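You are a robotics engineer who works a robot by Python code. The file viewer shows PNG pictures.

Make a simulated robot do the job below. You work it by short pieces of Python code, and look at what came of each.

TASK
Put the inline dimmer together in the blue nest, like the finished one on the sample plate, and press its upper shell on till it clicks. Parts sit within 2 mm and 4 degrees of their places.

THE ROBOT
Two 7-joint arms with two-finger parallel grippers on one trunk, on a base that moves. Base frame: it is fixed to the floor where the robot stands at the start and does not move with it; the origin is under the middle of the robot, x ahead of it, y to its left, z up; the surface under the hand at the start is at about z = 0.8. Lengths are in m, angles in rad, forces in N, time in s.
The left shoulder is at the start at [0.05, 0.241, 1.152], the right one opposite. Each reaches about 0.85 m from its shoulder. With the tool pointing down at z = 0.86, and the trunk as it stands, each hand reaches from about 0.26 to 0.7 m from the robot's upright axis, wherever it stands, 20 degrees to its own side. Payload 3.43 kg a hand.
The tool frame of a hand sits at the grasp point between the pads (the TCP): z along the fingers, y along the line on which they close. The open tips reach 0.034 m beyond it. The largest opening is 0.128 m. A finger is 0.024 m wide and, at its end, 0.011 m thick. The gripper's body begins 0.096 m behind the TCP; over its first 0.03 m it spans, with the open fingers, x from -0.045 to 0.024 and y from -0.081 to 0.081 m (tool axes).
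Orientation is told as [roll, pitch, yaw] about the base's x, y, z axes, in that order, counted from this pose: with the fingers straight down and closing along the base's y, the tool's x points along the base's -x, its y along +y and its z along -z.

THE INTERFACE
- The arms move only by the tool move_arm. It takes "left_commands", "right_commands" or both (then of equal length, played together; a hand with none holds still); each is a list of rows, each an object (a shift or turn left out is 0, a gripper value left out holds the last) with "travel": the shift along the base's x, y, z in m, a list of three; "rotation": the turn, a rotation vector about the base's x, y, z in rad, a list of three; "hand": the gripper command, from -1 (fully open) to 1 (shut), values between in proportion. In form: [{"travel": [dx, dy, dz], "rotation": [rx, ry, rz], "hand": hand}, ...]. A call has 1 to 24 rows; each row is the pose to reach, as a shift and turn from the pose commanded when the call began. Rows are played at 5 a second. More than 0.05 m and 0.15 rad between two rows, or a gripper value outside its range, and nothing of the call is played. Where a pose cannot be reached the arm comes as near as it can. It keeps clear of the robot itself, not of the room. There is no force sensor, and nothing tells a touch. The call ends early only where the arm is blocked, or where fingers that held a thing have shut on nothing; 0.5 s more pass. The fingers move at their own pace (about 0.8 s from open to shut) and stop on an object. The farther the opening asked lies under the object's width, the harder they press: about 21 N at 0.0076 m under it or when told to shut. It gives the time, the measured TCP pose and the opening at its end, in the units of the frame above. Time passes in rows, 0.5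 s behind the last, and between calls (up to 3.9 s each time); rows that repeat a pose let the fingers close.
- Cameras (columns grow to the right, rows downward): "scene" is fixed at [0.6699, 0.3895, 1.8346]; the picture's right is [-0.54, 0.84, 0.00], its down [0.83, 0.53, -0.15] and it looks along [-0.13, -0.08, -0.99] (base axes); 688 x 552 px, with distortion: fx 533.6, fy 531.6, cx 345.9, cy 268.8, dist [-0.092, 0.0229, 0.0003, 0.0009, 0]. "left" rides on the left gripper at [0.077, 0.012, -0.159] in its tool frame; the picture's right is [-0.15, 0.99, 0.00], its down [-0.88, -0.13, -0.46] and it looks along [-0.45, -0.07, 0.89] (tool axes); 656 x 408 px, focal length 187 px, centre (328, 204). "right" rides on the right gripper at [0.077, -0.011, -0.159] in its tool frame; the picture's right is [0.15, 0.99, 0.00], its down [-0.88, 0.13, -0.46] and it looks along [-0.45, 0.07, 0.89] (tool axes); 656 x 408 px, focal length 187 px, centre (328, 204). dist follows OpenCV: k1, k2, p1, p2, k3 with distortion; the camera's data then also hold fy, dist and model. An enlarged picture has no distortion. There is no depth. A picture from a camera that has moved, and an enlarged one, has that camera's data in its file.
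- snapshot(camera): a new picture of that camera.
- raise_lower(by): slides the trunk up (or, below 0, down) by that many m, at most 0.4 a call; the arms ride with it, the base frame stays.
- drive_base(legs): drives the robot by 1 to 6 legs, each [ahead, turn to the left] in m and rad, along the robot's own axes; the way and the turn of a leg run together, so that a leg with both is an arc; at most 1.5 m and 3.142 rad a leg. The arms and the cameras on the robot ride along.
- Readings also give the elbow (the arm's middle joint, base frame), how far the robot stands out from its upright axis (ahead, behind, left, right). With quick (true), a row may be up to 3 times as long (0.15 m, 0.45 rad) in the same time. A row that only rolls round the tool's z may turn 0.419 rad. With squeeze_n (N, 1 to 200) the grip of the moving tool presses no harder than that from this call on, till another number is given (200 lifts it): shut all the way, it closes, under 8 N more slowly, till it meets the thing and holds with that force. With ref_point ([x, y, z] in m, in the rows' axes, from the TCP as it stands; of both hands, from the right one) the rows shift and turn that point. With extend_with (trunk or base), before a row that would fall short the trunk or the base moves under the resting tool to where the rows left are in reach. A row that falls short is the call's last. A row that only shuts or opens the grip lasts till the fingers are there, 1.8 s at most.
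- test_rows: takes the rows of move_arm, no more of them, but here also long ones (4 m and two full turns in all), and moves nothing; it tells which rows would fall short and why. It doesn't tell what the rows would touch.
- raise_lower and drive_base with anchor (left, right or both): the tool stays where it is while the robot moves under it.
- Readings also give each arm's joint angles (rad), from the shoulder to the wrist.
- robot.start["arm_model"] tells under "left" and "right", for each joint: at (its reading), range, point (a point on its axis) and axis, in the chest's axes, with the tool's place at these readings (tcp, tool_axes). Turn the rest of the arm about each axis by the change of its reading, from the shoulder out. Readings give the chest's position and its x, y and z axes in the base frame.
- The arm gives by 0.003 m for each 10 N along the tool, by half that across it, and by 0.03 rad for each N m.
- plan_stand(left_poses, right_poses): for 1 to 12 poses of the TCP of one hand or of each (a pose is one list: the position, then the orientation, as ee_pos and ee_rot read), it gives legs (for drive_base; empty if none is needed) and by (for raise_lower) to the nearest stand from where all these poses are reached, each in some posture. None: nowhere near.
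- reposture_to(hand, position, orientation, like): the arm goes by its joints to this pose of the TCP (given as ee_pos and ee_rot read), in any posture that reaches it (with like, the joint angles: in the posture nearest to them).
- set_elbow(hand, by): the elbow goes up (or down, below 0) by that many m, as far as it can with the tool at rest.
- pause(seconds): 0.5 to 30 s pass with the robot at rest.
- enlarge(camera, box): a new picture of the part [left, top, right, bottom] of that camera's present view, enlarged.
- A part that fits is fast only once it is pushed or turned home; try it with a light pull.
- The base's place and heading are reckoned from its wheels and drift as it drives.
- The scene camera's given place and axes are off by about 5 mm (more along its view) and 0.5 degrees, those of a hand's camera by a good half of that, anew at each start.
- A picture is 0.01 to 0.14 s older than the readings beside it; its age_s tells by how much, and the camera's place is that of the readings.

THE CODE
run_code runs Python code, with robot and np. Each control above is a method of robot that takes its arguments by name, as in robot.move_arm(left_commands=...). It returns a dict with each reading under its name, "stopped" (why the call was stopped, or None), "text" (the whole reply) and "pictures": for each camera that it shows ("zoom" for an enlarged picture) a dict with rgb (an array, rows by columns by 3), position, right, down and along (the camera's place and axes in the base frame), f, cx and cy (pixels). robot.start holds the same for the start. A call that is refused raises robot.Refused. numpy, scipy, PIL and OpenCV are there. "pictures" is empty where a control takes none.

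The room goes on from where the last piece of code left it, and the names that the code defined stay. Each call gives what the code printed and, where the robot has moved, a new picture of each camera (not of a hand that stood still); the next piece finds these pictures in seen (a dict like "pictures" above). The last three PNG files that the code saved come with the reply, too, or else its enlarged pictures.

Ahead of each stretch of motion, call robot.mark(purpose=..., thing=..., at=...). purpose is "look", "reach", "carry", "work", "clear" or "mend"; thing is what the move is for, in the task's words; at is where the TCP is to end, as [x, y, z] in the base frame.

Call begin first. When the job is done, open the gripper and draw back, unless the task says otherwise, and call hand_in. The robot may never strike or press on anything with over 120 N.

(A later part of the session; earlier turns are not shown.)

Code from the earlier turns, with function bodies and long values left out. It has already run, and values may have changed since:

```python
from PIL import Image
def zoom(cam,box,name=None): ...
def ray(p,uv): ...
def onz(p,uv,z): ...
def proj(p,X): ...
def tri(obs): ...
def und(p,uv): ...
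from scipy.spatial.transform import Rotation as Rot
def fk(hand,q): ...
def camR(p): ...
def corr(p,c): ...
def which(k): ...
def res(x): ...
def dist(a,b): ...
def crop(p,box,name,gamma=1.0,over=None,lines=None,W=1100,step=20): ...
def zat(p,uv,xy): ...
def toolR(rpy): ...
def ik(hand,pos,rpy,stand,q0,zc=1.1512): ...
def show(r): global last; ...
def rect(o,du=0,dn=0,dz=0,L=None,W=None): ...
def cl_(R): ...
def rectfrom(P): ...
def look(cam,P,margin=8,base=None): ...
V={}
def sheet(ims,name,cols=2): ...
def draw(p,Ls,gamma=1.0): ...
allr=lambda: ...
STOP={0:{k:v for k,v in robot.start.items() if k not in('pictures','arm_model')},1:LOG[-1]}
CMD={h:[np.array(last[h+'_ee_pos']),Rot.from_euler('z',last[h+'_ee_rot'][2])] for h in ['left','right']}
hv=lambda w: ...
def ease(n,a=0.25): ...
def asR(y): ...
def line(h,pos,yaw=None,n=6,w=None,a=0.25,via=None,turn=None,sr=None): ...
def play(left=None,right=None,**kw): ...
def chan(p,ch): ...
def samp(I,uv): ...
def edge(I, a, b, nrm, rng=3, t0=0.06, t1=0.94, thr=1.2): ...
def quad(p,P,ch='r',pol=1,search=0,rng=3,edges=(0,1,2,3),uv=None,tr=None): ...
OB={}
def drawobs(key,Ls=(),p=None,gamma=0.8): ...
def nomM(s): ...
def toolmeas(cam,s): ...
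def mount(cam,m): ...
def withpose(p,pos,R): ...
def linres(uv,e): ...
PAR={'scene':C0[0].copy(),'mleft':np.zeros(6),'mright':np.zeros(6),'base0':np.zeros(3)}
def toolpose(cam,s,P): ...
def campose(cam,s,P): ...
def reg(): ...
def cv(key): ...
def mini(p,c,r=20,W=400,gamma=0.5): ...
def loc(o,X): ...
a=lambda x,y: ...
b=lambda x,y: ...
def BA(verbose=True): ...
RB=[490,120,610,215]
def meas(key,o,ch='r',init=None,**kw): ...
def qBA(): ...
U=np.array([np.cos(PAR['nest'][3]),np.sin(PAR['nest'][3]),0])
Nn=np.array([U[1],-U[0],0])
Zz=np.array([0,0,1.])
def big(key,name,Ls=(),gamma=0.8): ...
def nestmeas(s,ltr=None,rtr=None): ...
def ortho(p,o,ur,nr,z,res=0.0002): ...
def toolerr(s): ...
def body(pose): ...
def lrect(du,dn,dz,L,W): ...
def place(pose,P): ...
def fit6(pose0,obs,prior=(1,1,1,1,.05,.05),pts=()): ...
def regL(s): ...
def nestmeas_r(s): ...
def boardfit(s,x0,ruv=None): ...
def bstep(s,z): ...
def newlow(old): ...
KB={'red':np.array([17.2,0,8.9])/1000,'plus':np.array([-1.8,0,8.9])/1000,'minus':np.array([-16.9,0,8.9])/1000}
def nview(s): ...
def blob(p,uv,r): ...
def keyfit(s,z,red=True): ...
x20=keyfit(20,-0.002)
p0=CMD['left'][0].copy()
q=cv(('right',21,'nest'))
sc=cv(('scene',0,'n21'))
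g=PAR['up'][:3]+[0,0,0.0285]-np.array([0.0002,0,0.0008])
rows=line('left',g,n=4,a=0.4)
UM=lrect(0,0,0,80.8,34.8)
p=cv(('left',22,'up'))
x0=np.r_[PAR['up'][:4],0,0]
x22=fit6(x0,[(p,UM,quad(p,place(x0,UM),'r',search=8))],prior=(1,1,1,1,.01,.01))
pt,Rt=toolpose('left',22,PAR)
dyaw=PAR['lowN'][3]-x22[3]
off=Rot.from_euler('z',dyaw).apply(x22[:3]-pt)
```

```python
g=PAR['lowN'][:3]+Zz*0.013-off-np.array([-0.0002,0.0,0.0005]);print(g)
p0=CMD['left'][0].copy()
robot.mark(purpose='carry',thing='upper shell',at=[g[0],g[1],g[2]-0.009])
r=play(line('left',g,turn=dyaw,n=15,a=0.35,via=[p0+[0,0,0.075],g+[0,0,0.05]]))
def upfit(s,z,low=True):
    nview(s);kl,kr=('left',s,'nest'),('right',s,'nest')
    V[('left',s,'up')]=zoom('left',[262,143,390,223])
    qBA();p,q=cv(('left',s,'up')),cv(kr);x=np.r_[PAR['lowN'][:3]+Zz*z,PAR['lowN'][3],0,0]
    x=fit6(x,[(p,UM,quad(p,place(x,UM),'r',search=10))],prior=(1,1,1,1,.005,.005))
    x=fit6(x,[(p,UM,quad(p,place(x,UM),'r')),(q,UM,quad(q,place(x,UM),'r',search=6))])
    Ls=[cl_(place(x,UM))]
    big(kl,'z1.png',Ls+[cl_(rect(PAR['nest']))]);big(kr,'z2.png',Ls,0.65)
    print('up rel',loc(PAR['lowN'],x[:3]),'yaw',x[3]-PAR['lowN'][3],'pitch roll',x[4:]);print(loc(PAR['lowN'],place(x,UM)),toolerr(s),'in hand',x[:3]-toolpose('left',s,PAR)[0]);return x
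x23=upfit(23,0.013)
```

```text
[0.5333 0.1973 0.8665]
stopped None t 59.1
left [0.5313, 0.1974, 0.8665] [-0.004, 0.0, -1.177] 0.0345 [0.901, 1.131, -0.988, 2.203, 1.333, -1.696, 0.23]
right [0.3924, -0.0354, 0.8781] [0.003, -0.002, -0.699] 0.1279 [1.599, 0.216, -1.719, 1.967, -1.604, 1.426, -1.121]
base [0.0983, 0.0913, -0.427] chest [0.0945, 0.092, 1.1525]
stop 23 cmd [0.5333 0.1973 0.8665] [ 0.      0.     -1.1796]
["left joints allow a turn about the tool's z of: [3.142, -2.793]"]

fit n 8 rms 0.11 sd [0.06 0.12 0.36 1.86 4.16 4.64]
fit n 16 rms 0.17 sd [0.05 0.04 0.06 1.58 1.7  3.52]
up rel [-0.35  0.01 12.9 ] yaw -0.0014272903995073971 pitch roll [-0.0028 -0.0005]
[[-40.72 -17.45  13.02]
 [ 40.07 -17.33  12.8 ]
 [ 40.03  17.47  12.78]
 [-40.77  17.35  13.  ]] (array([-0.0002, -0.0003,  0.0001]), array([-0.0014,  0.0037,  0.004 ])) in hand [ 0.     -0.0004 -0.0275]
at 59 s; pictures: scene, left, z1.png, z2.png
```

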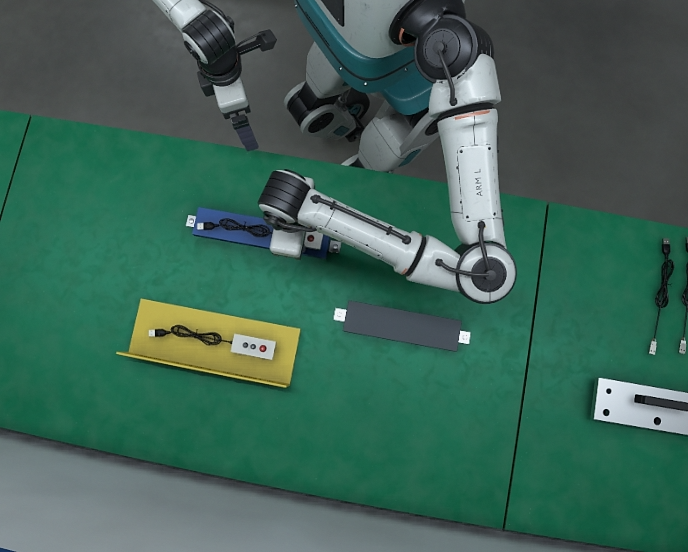

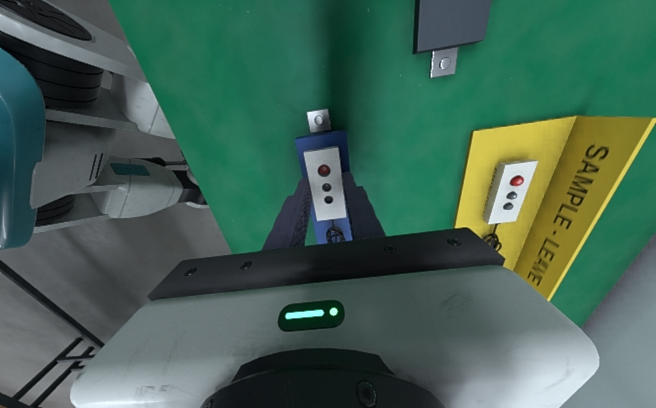

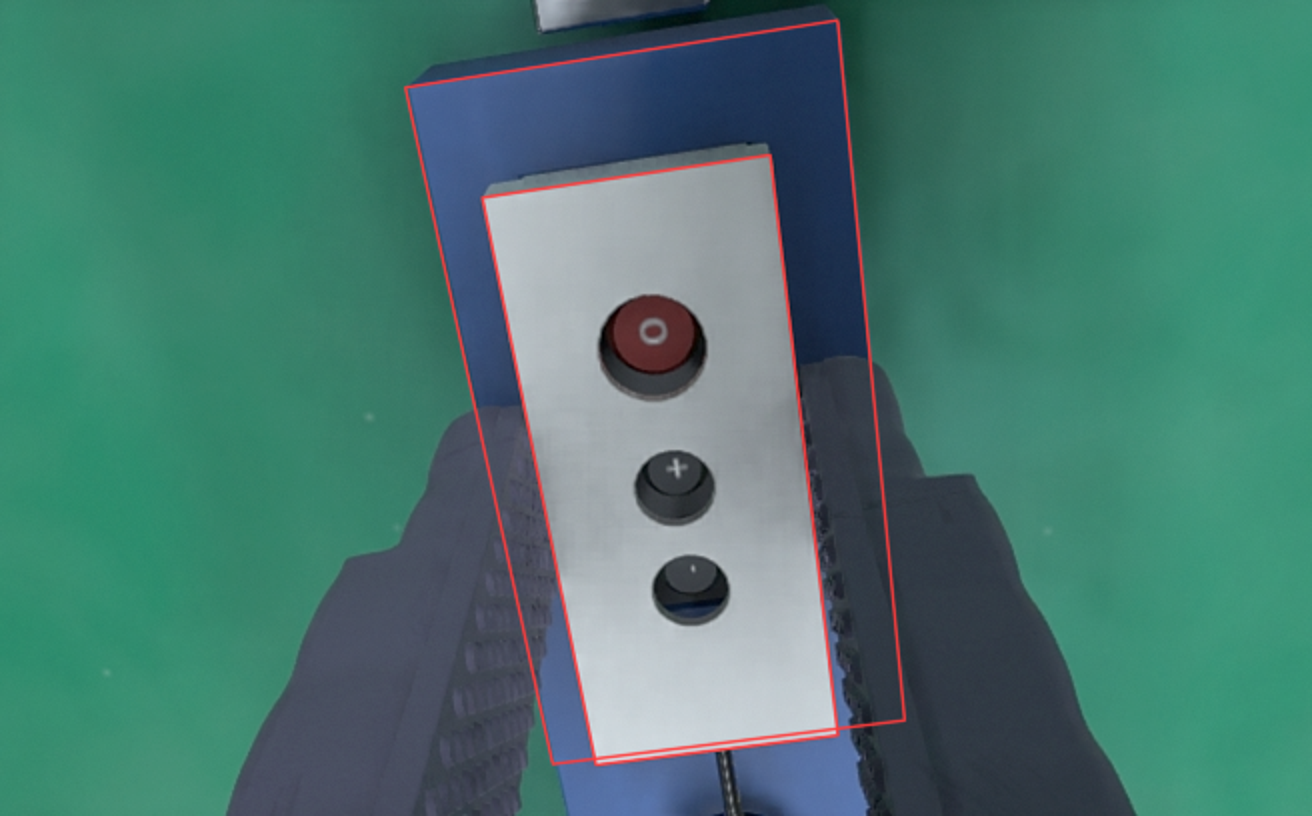

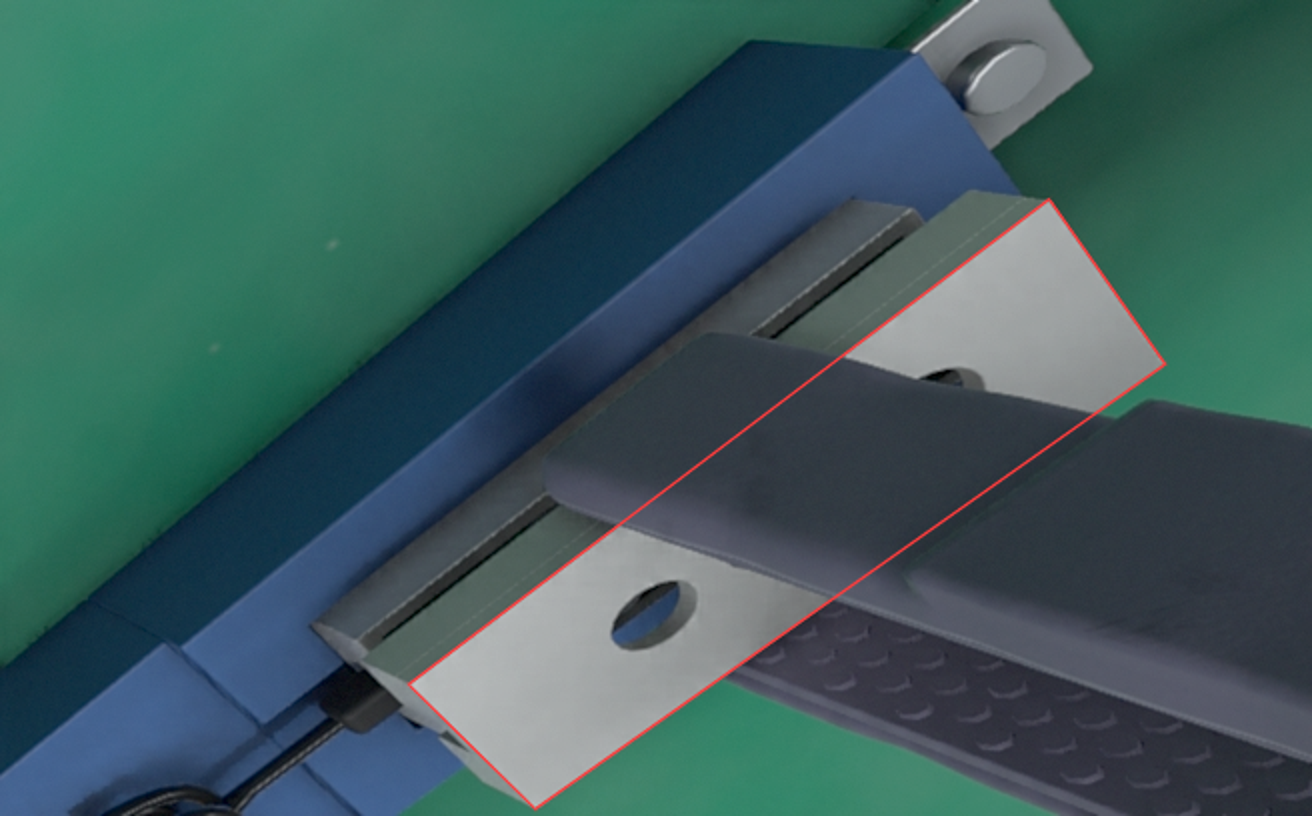

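```python
g=CMD['left'][0]+(U*0.5-Zz*6.5)/1000
r=play(line('left',g,n=4,a=0.4,via=[np.r_[g[:2],CMD['left'][0][2]-0.001]]))
x24=upfit(24,0.007)
```

```text
stopped None t 60.1
left [0.5323, 0.1968, 0.8602] [-0.004, -0.002, -1.177] 0.0345 [0.887, 1.133, -0.995, 2.201, 1.319, -1.681, 0.227]
right [0.3924, -0.0354, 0.8781] [0.003, -0.002, -0.699] 0.1279 [1.599, 0.216, -1.719, 1.967, -1.604, 1.426, -1.121]
base [0.0983, 0.0913, -0.427] chest [0.0945, 0.092, 1.1525]
stop 24 cmd [0.5331 0.1978 0.86  ] [ 0.      0.     -1.1796]
["left joints allow a turn about the tool's z of: [3.142, -2.793]"]

fit n 8 rms 0.14 sd [0.06 0.12 0.36 1.92 4.14 4.63]
fit n 16 rms 0.24 sd [0.05 0.05 0.07 1.68 1.87 3.82]
up rel [0.11 0.46 6.91] yaw -0.00195488956544021 pitch roll [-0.0036 -0.0004]
[[-40.25 -17.02   7.06]
 [ 40.55 -16.87   6.77]
 [ 40.48  17.93   6.76]
 [-40.32  17.78   7.04]] (array([ 0.0002, -0.0002,  0.0003]), array([-0.0033,  0.003 ,  0.0031])) in hand [ 0.     -0.0004 -0.0272]
at 60 s; pictures: scene, left, z1.png, z2.png
```

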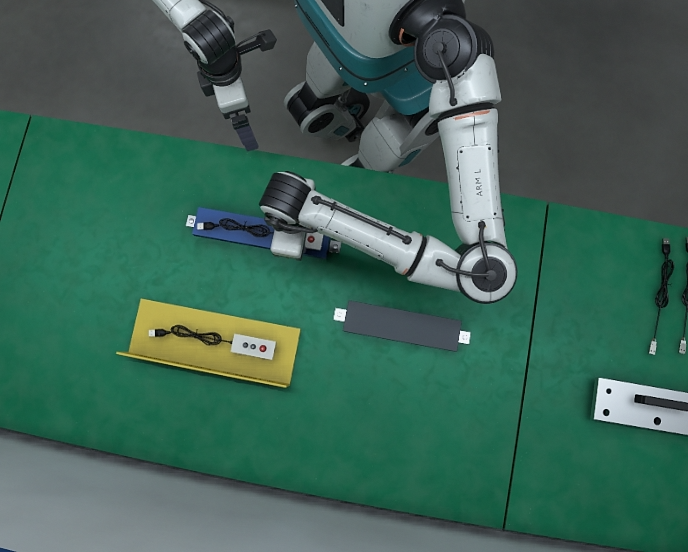

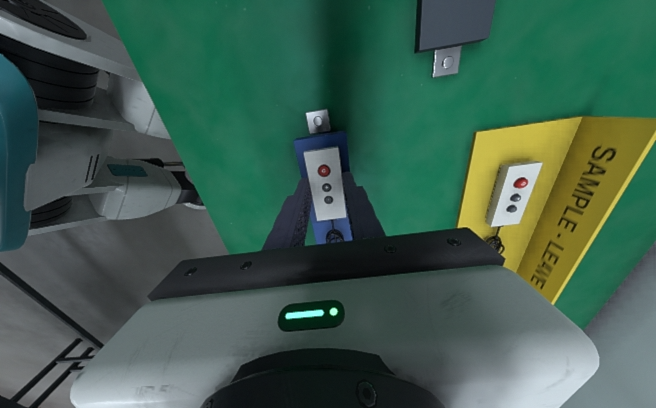

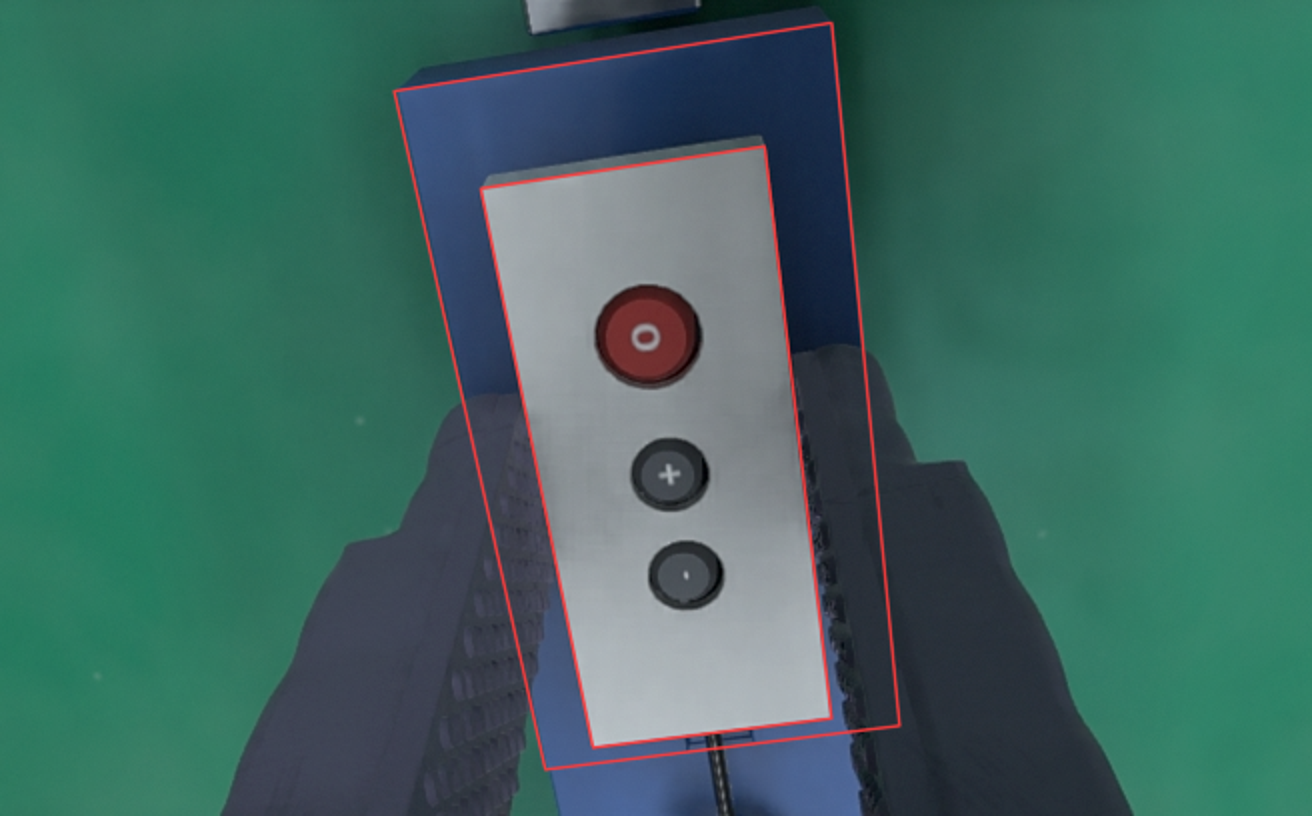

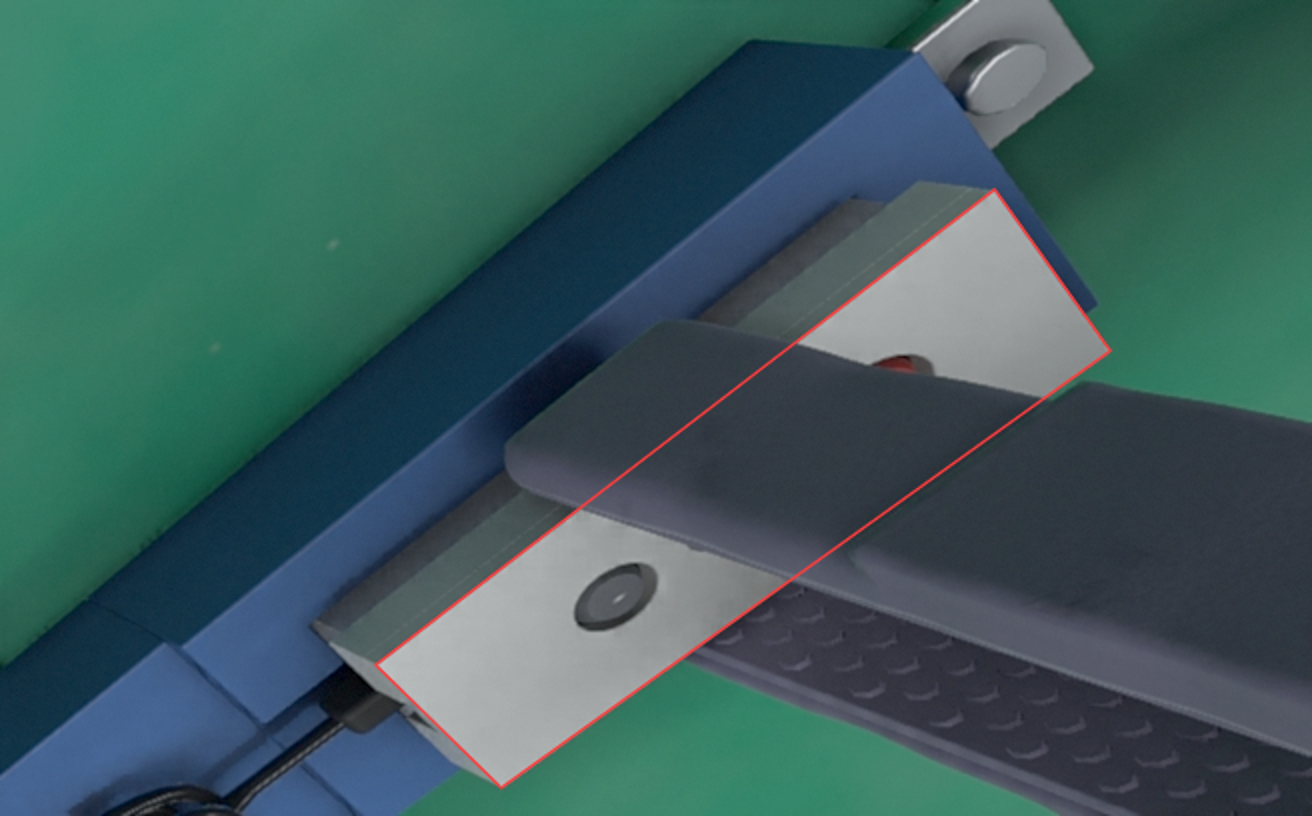

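```python
g=CMD['left'][0]+(-Nn*0.3-Zz*4.8)/1000
robot.mark(purpose='work',thing='upper shell',at=g.tolist())
r=play(line('left',g,n=3,a=0.4,via=[np.r_[g[:2],CMD['left'][0][2]-0.001]]))
x25=upfit(25,0.003)
```

```text
stopped None t 60.9
left [0.5322, 0.1985, 0.8577] [-0.002, 0.0, -1.177] 0.0345 [0.88, 1.133, -0.997, 2.199, 1.311, -1.676, 0.225]
right [0.3922, -0.0354, 0.8782] [0.003, -0.002, -0.699] 0.1279 [1.599, 0.216, -1.719, 1.967, -1.604, 1.426, -1.121]
base [0.0983, 0.0913, -0.427] chest [0.0941, 0.092, 1.1526]
stop 25 cmd [0.5328 0.1977 0.8552] [ 0.      0.     -1.1796]
["left joints allow a turn about the tool's z of: [3.142, -2.793]"]

fit n 8 rms 0.1 sd [0.06 0.12 0.36 1.83 4.15 4.63]
fit n 16 rms 0.13 sd [0.05 0.04 0.06 1.56 1.75 3.71]
up rel [ 0.36 -0.2   3.82] yaw -0.0034413299999420666 pitch roll [-0.0044  0.0003]
[[-39.98 -17.74   3.99]
 [ 40.82 -17.46   3.64]
 [ 40.7   17.34   3.65]
 [-40.1   17.06   4.  ]] (array([-0.0003,  0.    ,  0.0025]), array([-0.0013,  0.0025,  0.0024])) in hand [ 0.0001 -0.0005 -0.0277]
at 61 s; pictures: scene, z1.png, z2.png
```

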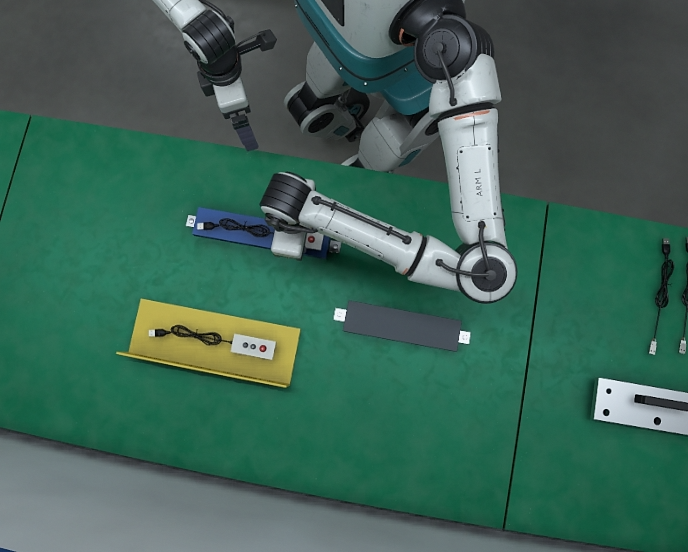

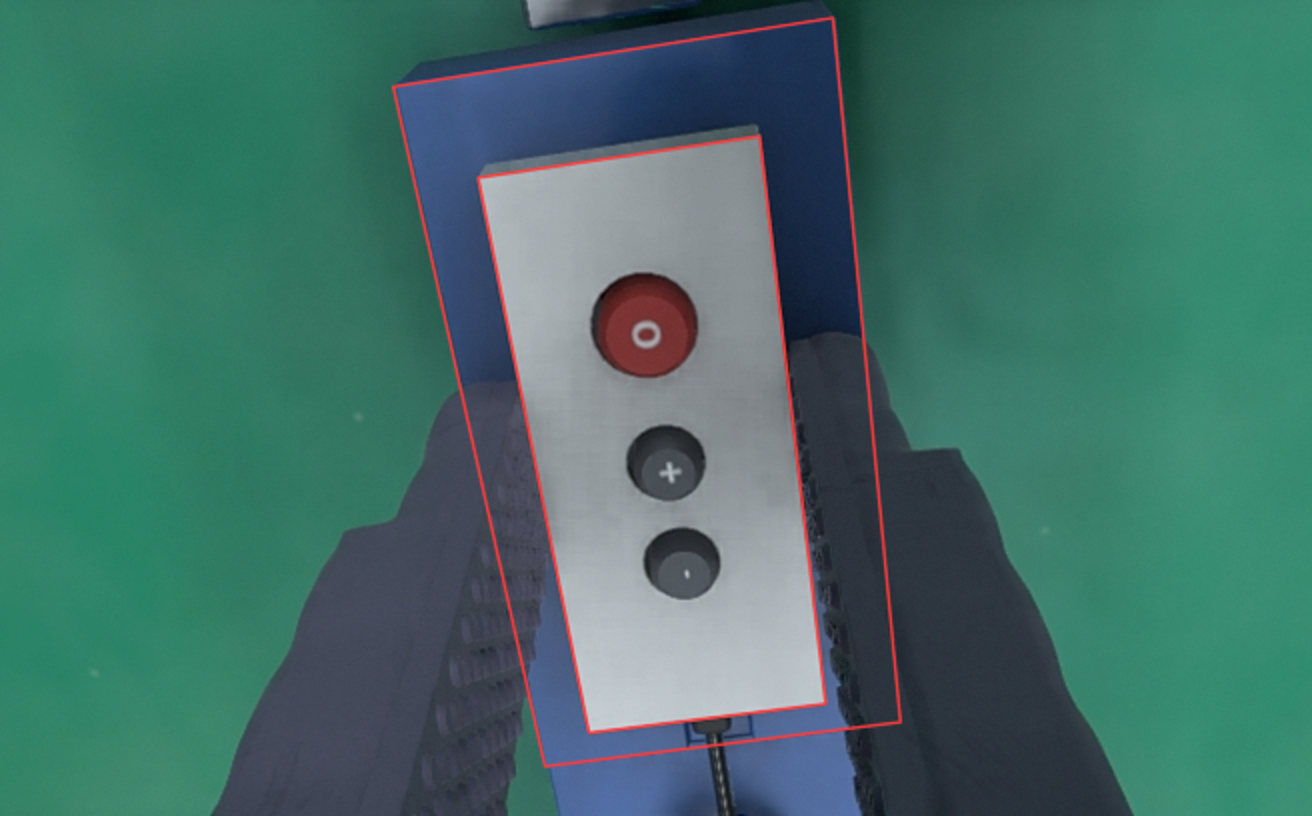

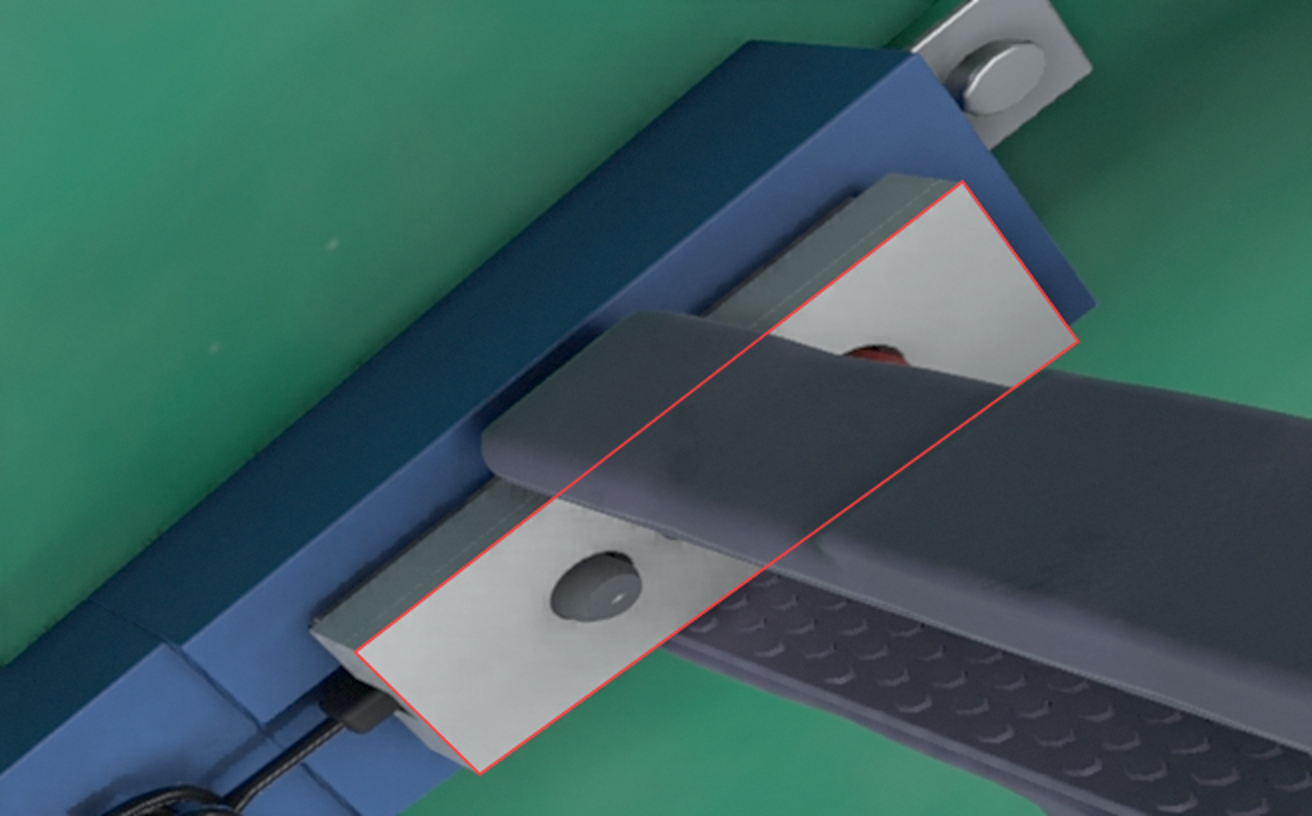

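```python
g=CMD['left'][0]+(-U*0.2-Zz*5.0)/1000
robot.mark(purpose='work',thing='upper shell',at=[g[0],g[1],0.856])
r=play(line('left',g,n=3,a=0))
x26=upfit(26,0.003)
```

```text
stopped None t 62.1
left [0.5333, 0.1977, 0.8561] [0.0, -0.001, -1.18] 0.0345 [0.876, 1.129, -0.998, 2.196, 1.306, -1.674, 0.223]
right [0.3917, -0.0354, 0.8781] [0.003, -0.002, -0.699] 0.1279 [1.599, 0.216, -1.719, 1.967, -1.604, 1.426, -1.121]
base [0.0983, 0.0913, -0.427] chest [0.0934, 0.0918, 1.1528]
stop 26 cmd [0.5329 0.1975 0.8502] [ 0.      0.     -1.1796]
["left joints allow a turn about the tool's z of: [3.142, -2.793]"]

fit n 8 rms 0.13 sd [0.06 0.12 0.36 1.93 4.15 4.64]
fit n 16 rms 0.49 sd [0.06 0.05 0.07 1.82 2.39 4.92]
up rel [0.1  0.04 2.67] yaw -0.005151299446228608 pitch roll [0.0032 0.0023]
[[-40.21 -17.57   2.5 ]
 [ 40.59 -17.15   2.76]
 [ 40.41  17.65   2.84]
 [-40.39  17.23   2.58]] (array([ 0.    , -0.0001,  0.0059]), array([-0.0007, -0.0008,  0.0018])) in hand [ 0.     -0.0003 -0.0273]
at 62 s; pictures: scene, z1.png, z2.png
```

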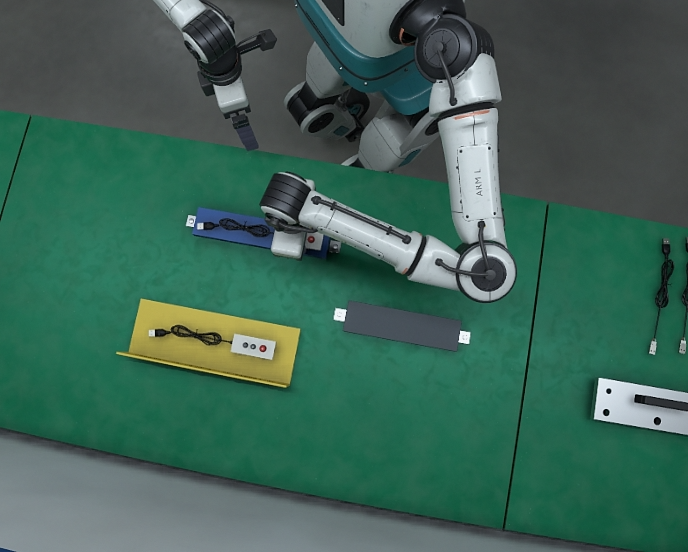

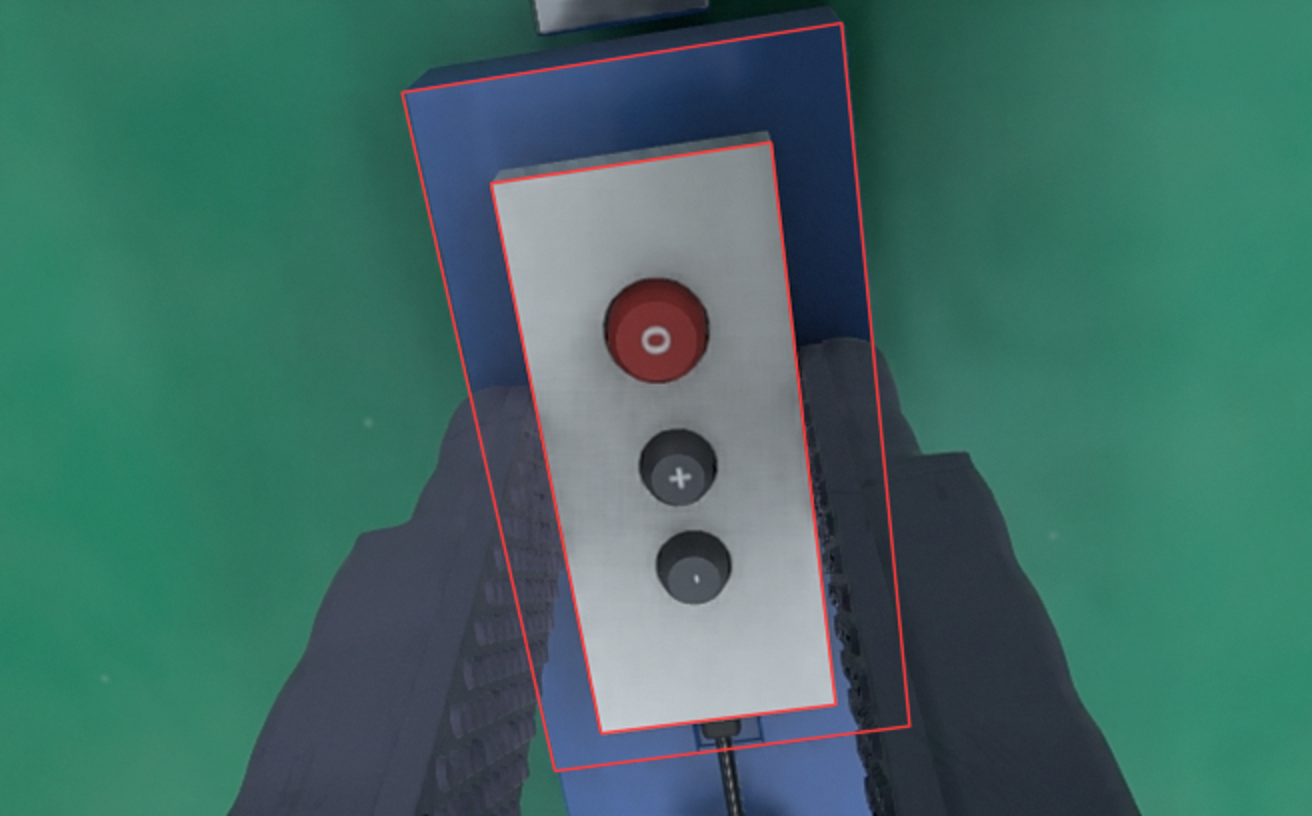

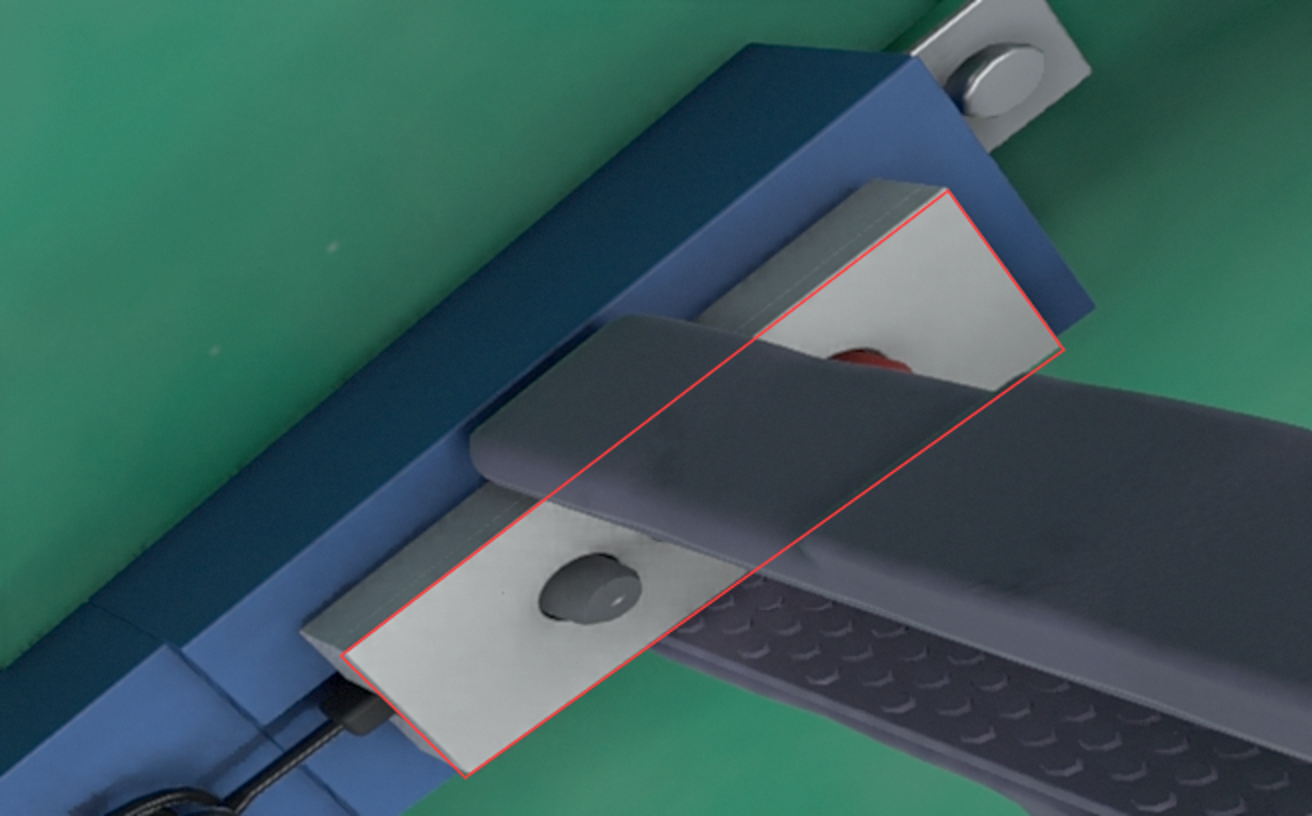

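```python
g=CMD['left'][0].copy();g[2]=0.8581
robot.mark(purpose='work',thing='upper shell',at=g.tolist())
r=play(line('left',g,n=4,a=0.3))
x27=upfit(27,0.0042)
def btn(s,x):
    p=cv(('left',s,'up'));q=cv(('right',s,'nest'));out=[]
    for k,du,rr in (('red',19.2,16),('plus',0.2,11),('minus',-14.8,7)):
        X=place(x,[np.array([du,0.2,4.5])/1000]);c=blob(p,proj(p,X)[0],rr);out.append(c)
    X,e=tri([(p,c),(q,blob(q,proj(q,X)[0],6))]);print(s,'minus top over rim',loc(PAR['lowN'],X),'over shell',loc(x,X),e,np.round(out,1).ravel())
for s,x in ((25,x25),(26,x26),(27,x27)): btn(s,x)
sheet([draw(V[('right',s,'nest')],[],0.55)[230:408,110:400].repeat(2,0).repeat(2,1) for s in (21,25,26,27)],'z3.png')
```

```text
stopped None t 63.2
left [0.5338, 0.1971, 0.8593] [0.0, -0.001, -1.178] 0.0345 [0.881, 1.133, -0.995, 2.203, 1.312, -1.679, 0.227]
right [0.3925, -0.0354, 0.8783] [0.003, -0.002, -0.699] 0.1279 [1.6, 0.216, -1.719, 1.969, -1.602, 1.428, -1.121]
base [0.0983, 0.0913, -0.427] chest [0.0943, 0.0936, 1.1514]
stop 27 cmd [0.5329 0.1975 0.8581] [ 0.      0.     -1.1796]
["left joints allow a turn about the tool's z of: [3.142, -2.793]"]

fit n 8 rms 0.13 sd [0.06 0.12 0.36 1.95 4.15 4.64]
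fit n 16 rms 0.49 sd [0.06 0.05 0.08 1.73 2.46 5.37]
up rel [0.28 0.06 4.34] yaw -0.0039540704776808155 pitch roll [-0.001  0.002]
[[-40.05 -17.5    4.35]
 [ 40.75 -17.18   4.27]
 [ 40.62  17.62   4.34]
 [-40.18  17.3    4.41]] (array([-0.    ,  0.0002,  0.0004]), array([-0.0007,  0.0006,  0.0026])) in hand [ 0.     -0.0005 -0.0279]
25 minus top over rim [-14.77   0.42   7.42] over shell [-15.14   0.7    3.67] [np.float64(0.0), np.float64(0.0)] [319.4 147.9 334.5 234.2 345.  297.8]
26 minus top over rim [-14.39   0.31   7.64] over shell [-14.5    0.34   5.03] [np.float64(0.3), np.float64(0.3)] [317.7 148.6 333.  235.3 343.6 299.3]
27 minus top over rim [-14.76   0.34   9.04] over shell [-15.05   0.34   4.7 ] [np.float64(0.3), np.float64(0.3)] [318.1 150.6 333.3 236.9 343.9 300.4]
at 63 s; pictures: scene, z1.png, z2.png, z3.png
```

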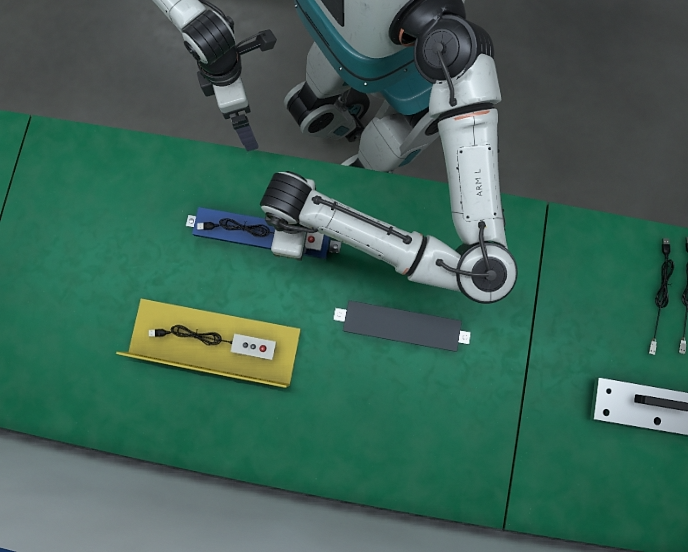

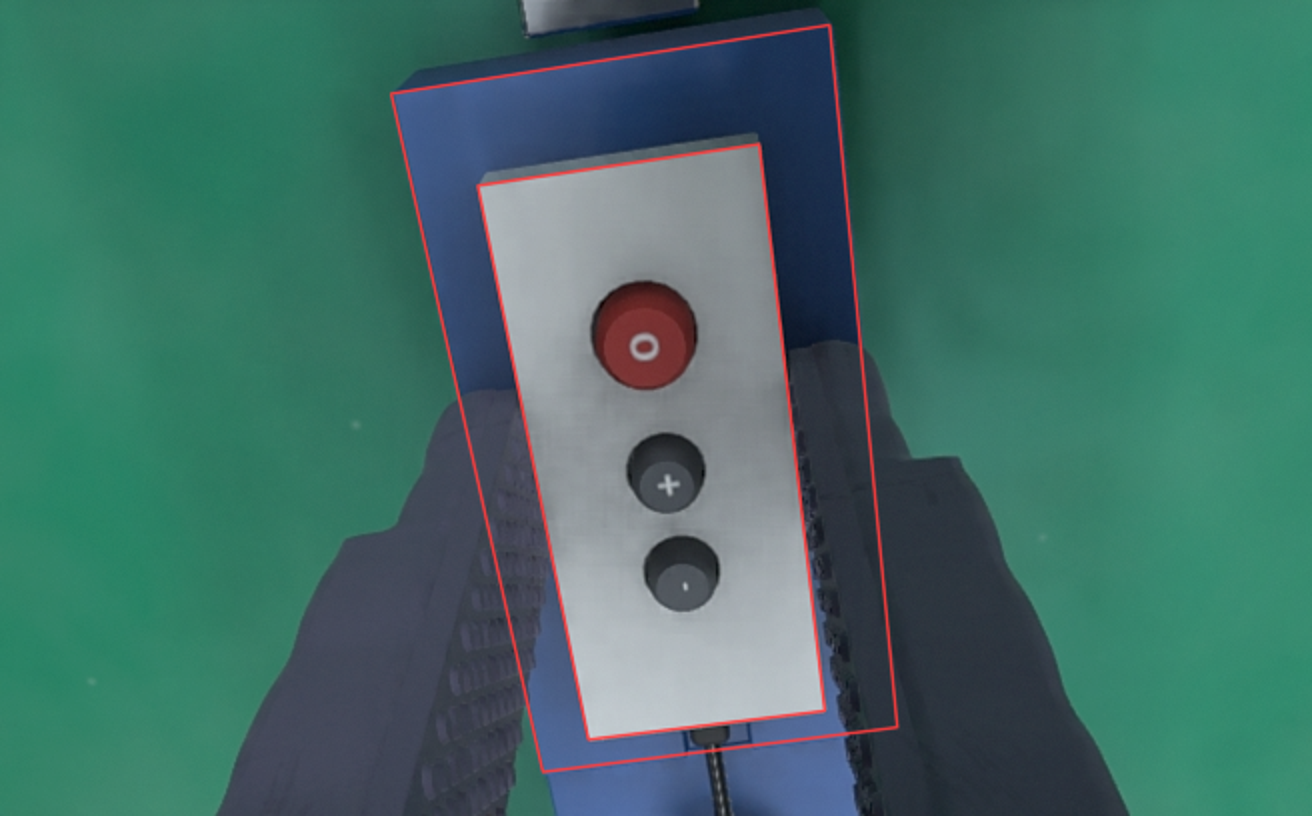

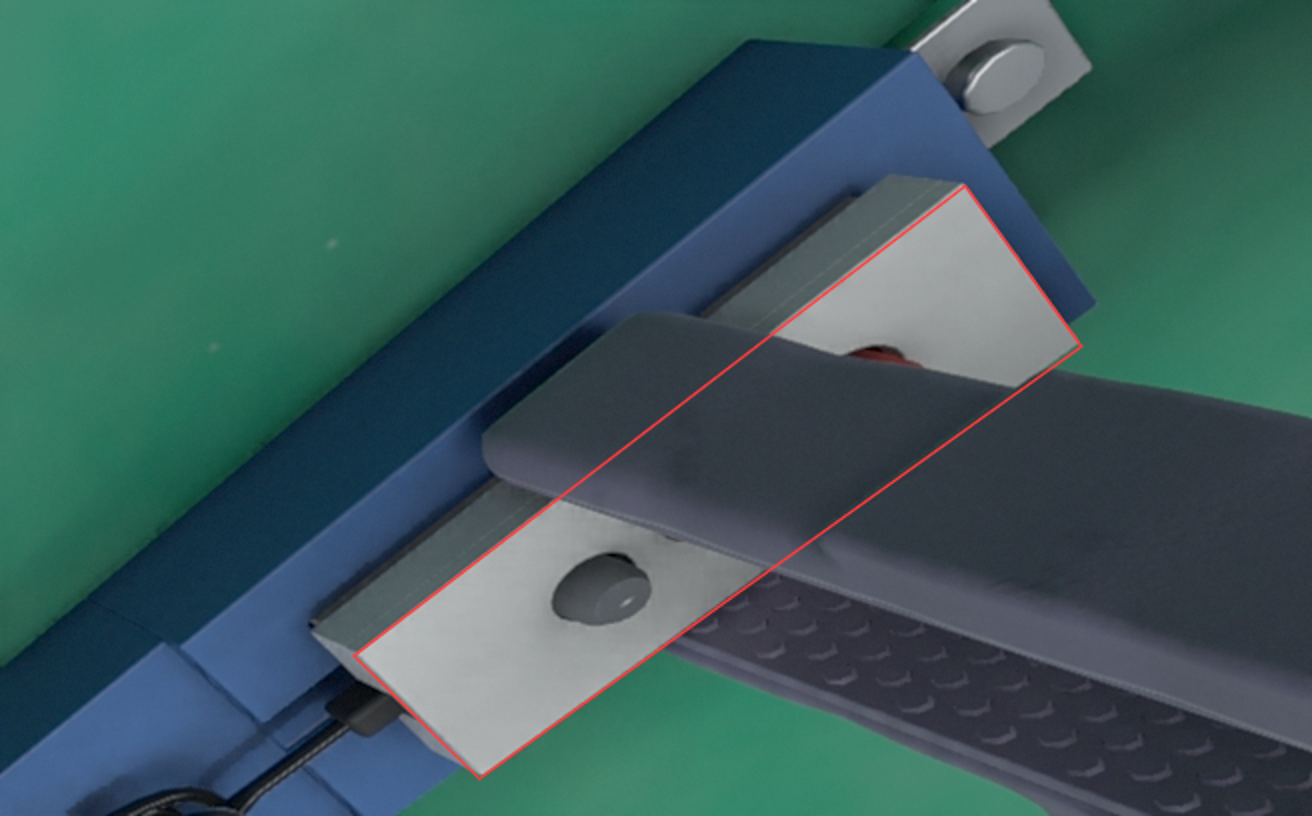

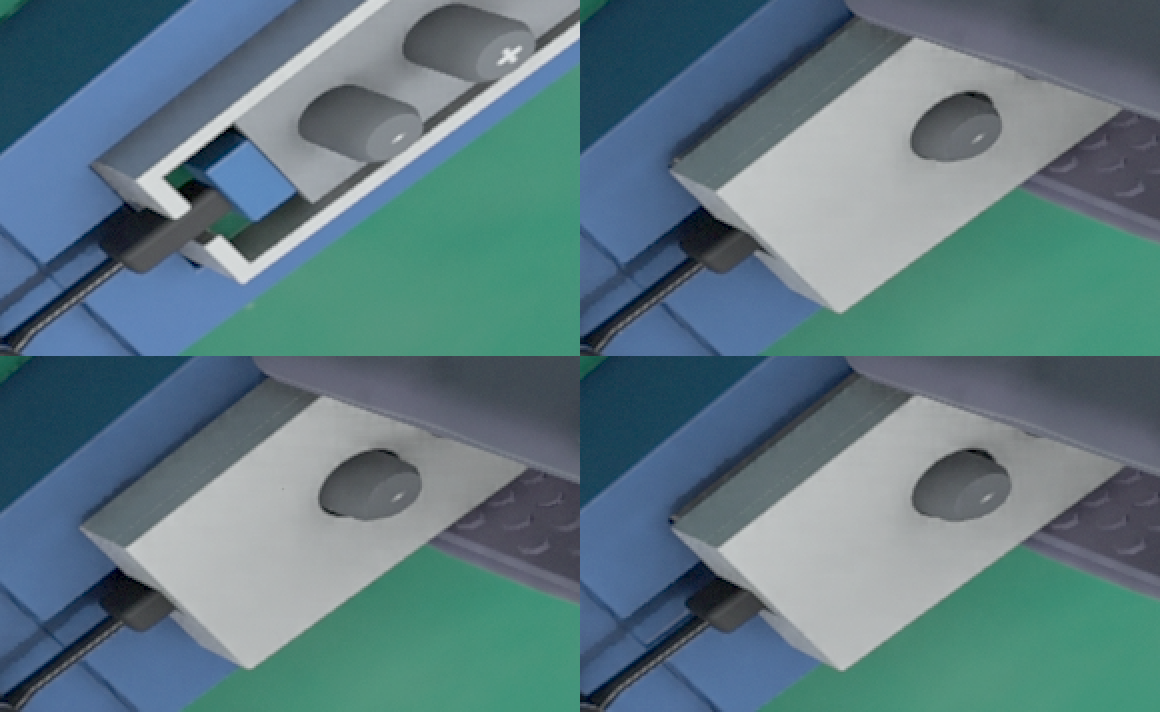

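```python
g=CMD['left'][0].copy();g[2]=0.8548
robot.mark(purpose='carry',thing='inline dimmer',at=g.tolist())
r=play(line('left',g,n=2,a=0))
p0=CMD['left'][0].copy();g=p0+U*0.13+Nn*0.0+Zz*0.13
robot.mark(purpose='clear',thing='inline dimmer',at=g.tolist())
rows=[{'hand':hv(0.06)}]+line('left',g,n=9,a=0.35,via=[p0+[0,0,0.11]],w=0.128)
r=play(rows)
s=max(STOP);V[('right',s,'nest')]=zoom('right',RB);V[('left',s,'nest')]=look('left',rect(PAR['nest']),margin=6)
big(('right',s,'nest'),'z1.png');Image.fromarray(zoom('scene',[110,180,370,400])['rgb']).save('z2.png');Image.fromarray(zoom('right',[430,110,656,320])['rgb']).resize((1312,816),Image.BICUBIC).save('z3.png')
```

```text
stopped None t 63.8
left [0.5337, 0.1972, 0.8562] [0.0, -0.001, -1.178] 0.0345 [0.876, 1.131, -0.997, 2.199, 1.306, -1.676, 0.225]
right [0.3923, -0.0355, 0.8783] [0.003, -0.002, -0.699] 0.1279 [1.599, 0.216, -1.719, 1.967, -1.604, 1.426, -1.121]
base [0.0983, 0.0913, -0.427] chest [0.0941, 0.0935, 1.1516]
stop 28 cmd [0.5329 0.1975 0.8548] [ 0.      0.     -1.1796]
["left joints allow a turn about the tool's z of: [3.142, -2.793]"]
stopped None t 66.7
left [0.4813, 0.316, 0.9857] [-0.002, -0.003, -1.18] 0.1276 [1.044, 1.742, -0.778, 2.419, 1.834, -1.682, -0.019]
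right [0.3924, -0.0354, 0.8784] [0.003, -0.002, -0.699] 0.1279 [1.602, 0.216, -1.716, 1.969, -1.6, 1.428, -1.121]
base [0.0983, 0.0913, -0.427] chest [0.0938, 0.0926, 1.1505]
stop 29 cmd [0.4829 0.3175 0.9848] [ 0.      0.     -1.1796]
["left joints allow a turn about the tool's z of: [2.967, -2.967]"]
at 67 s; pictures: scene, left, z1.png, z2.png, z3.png
```

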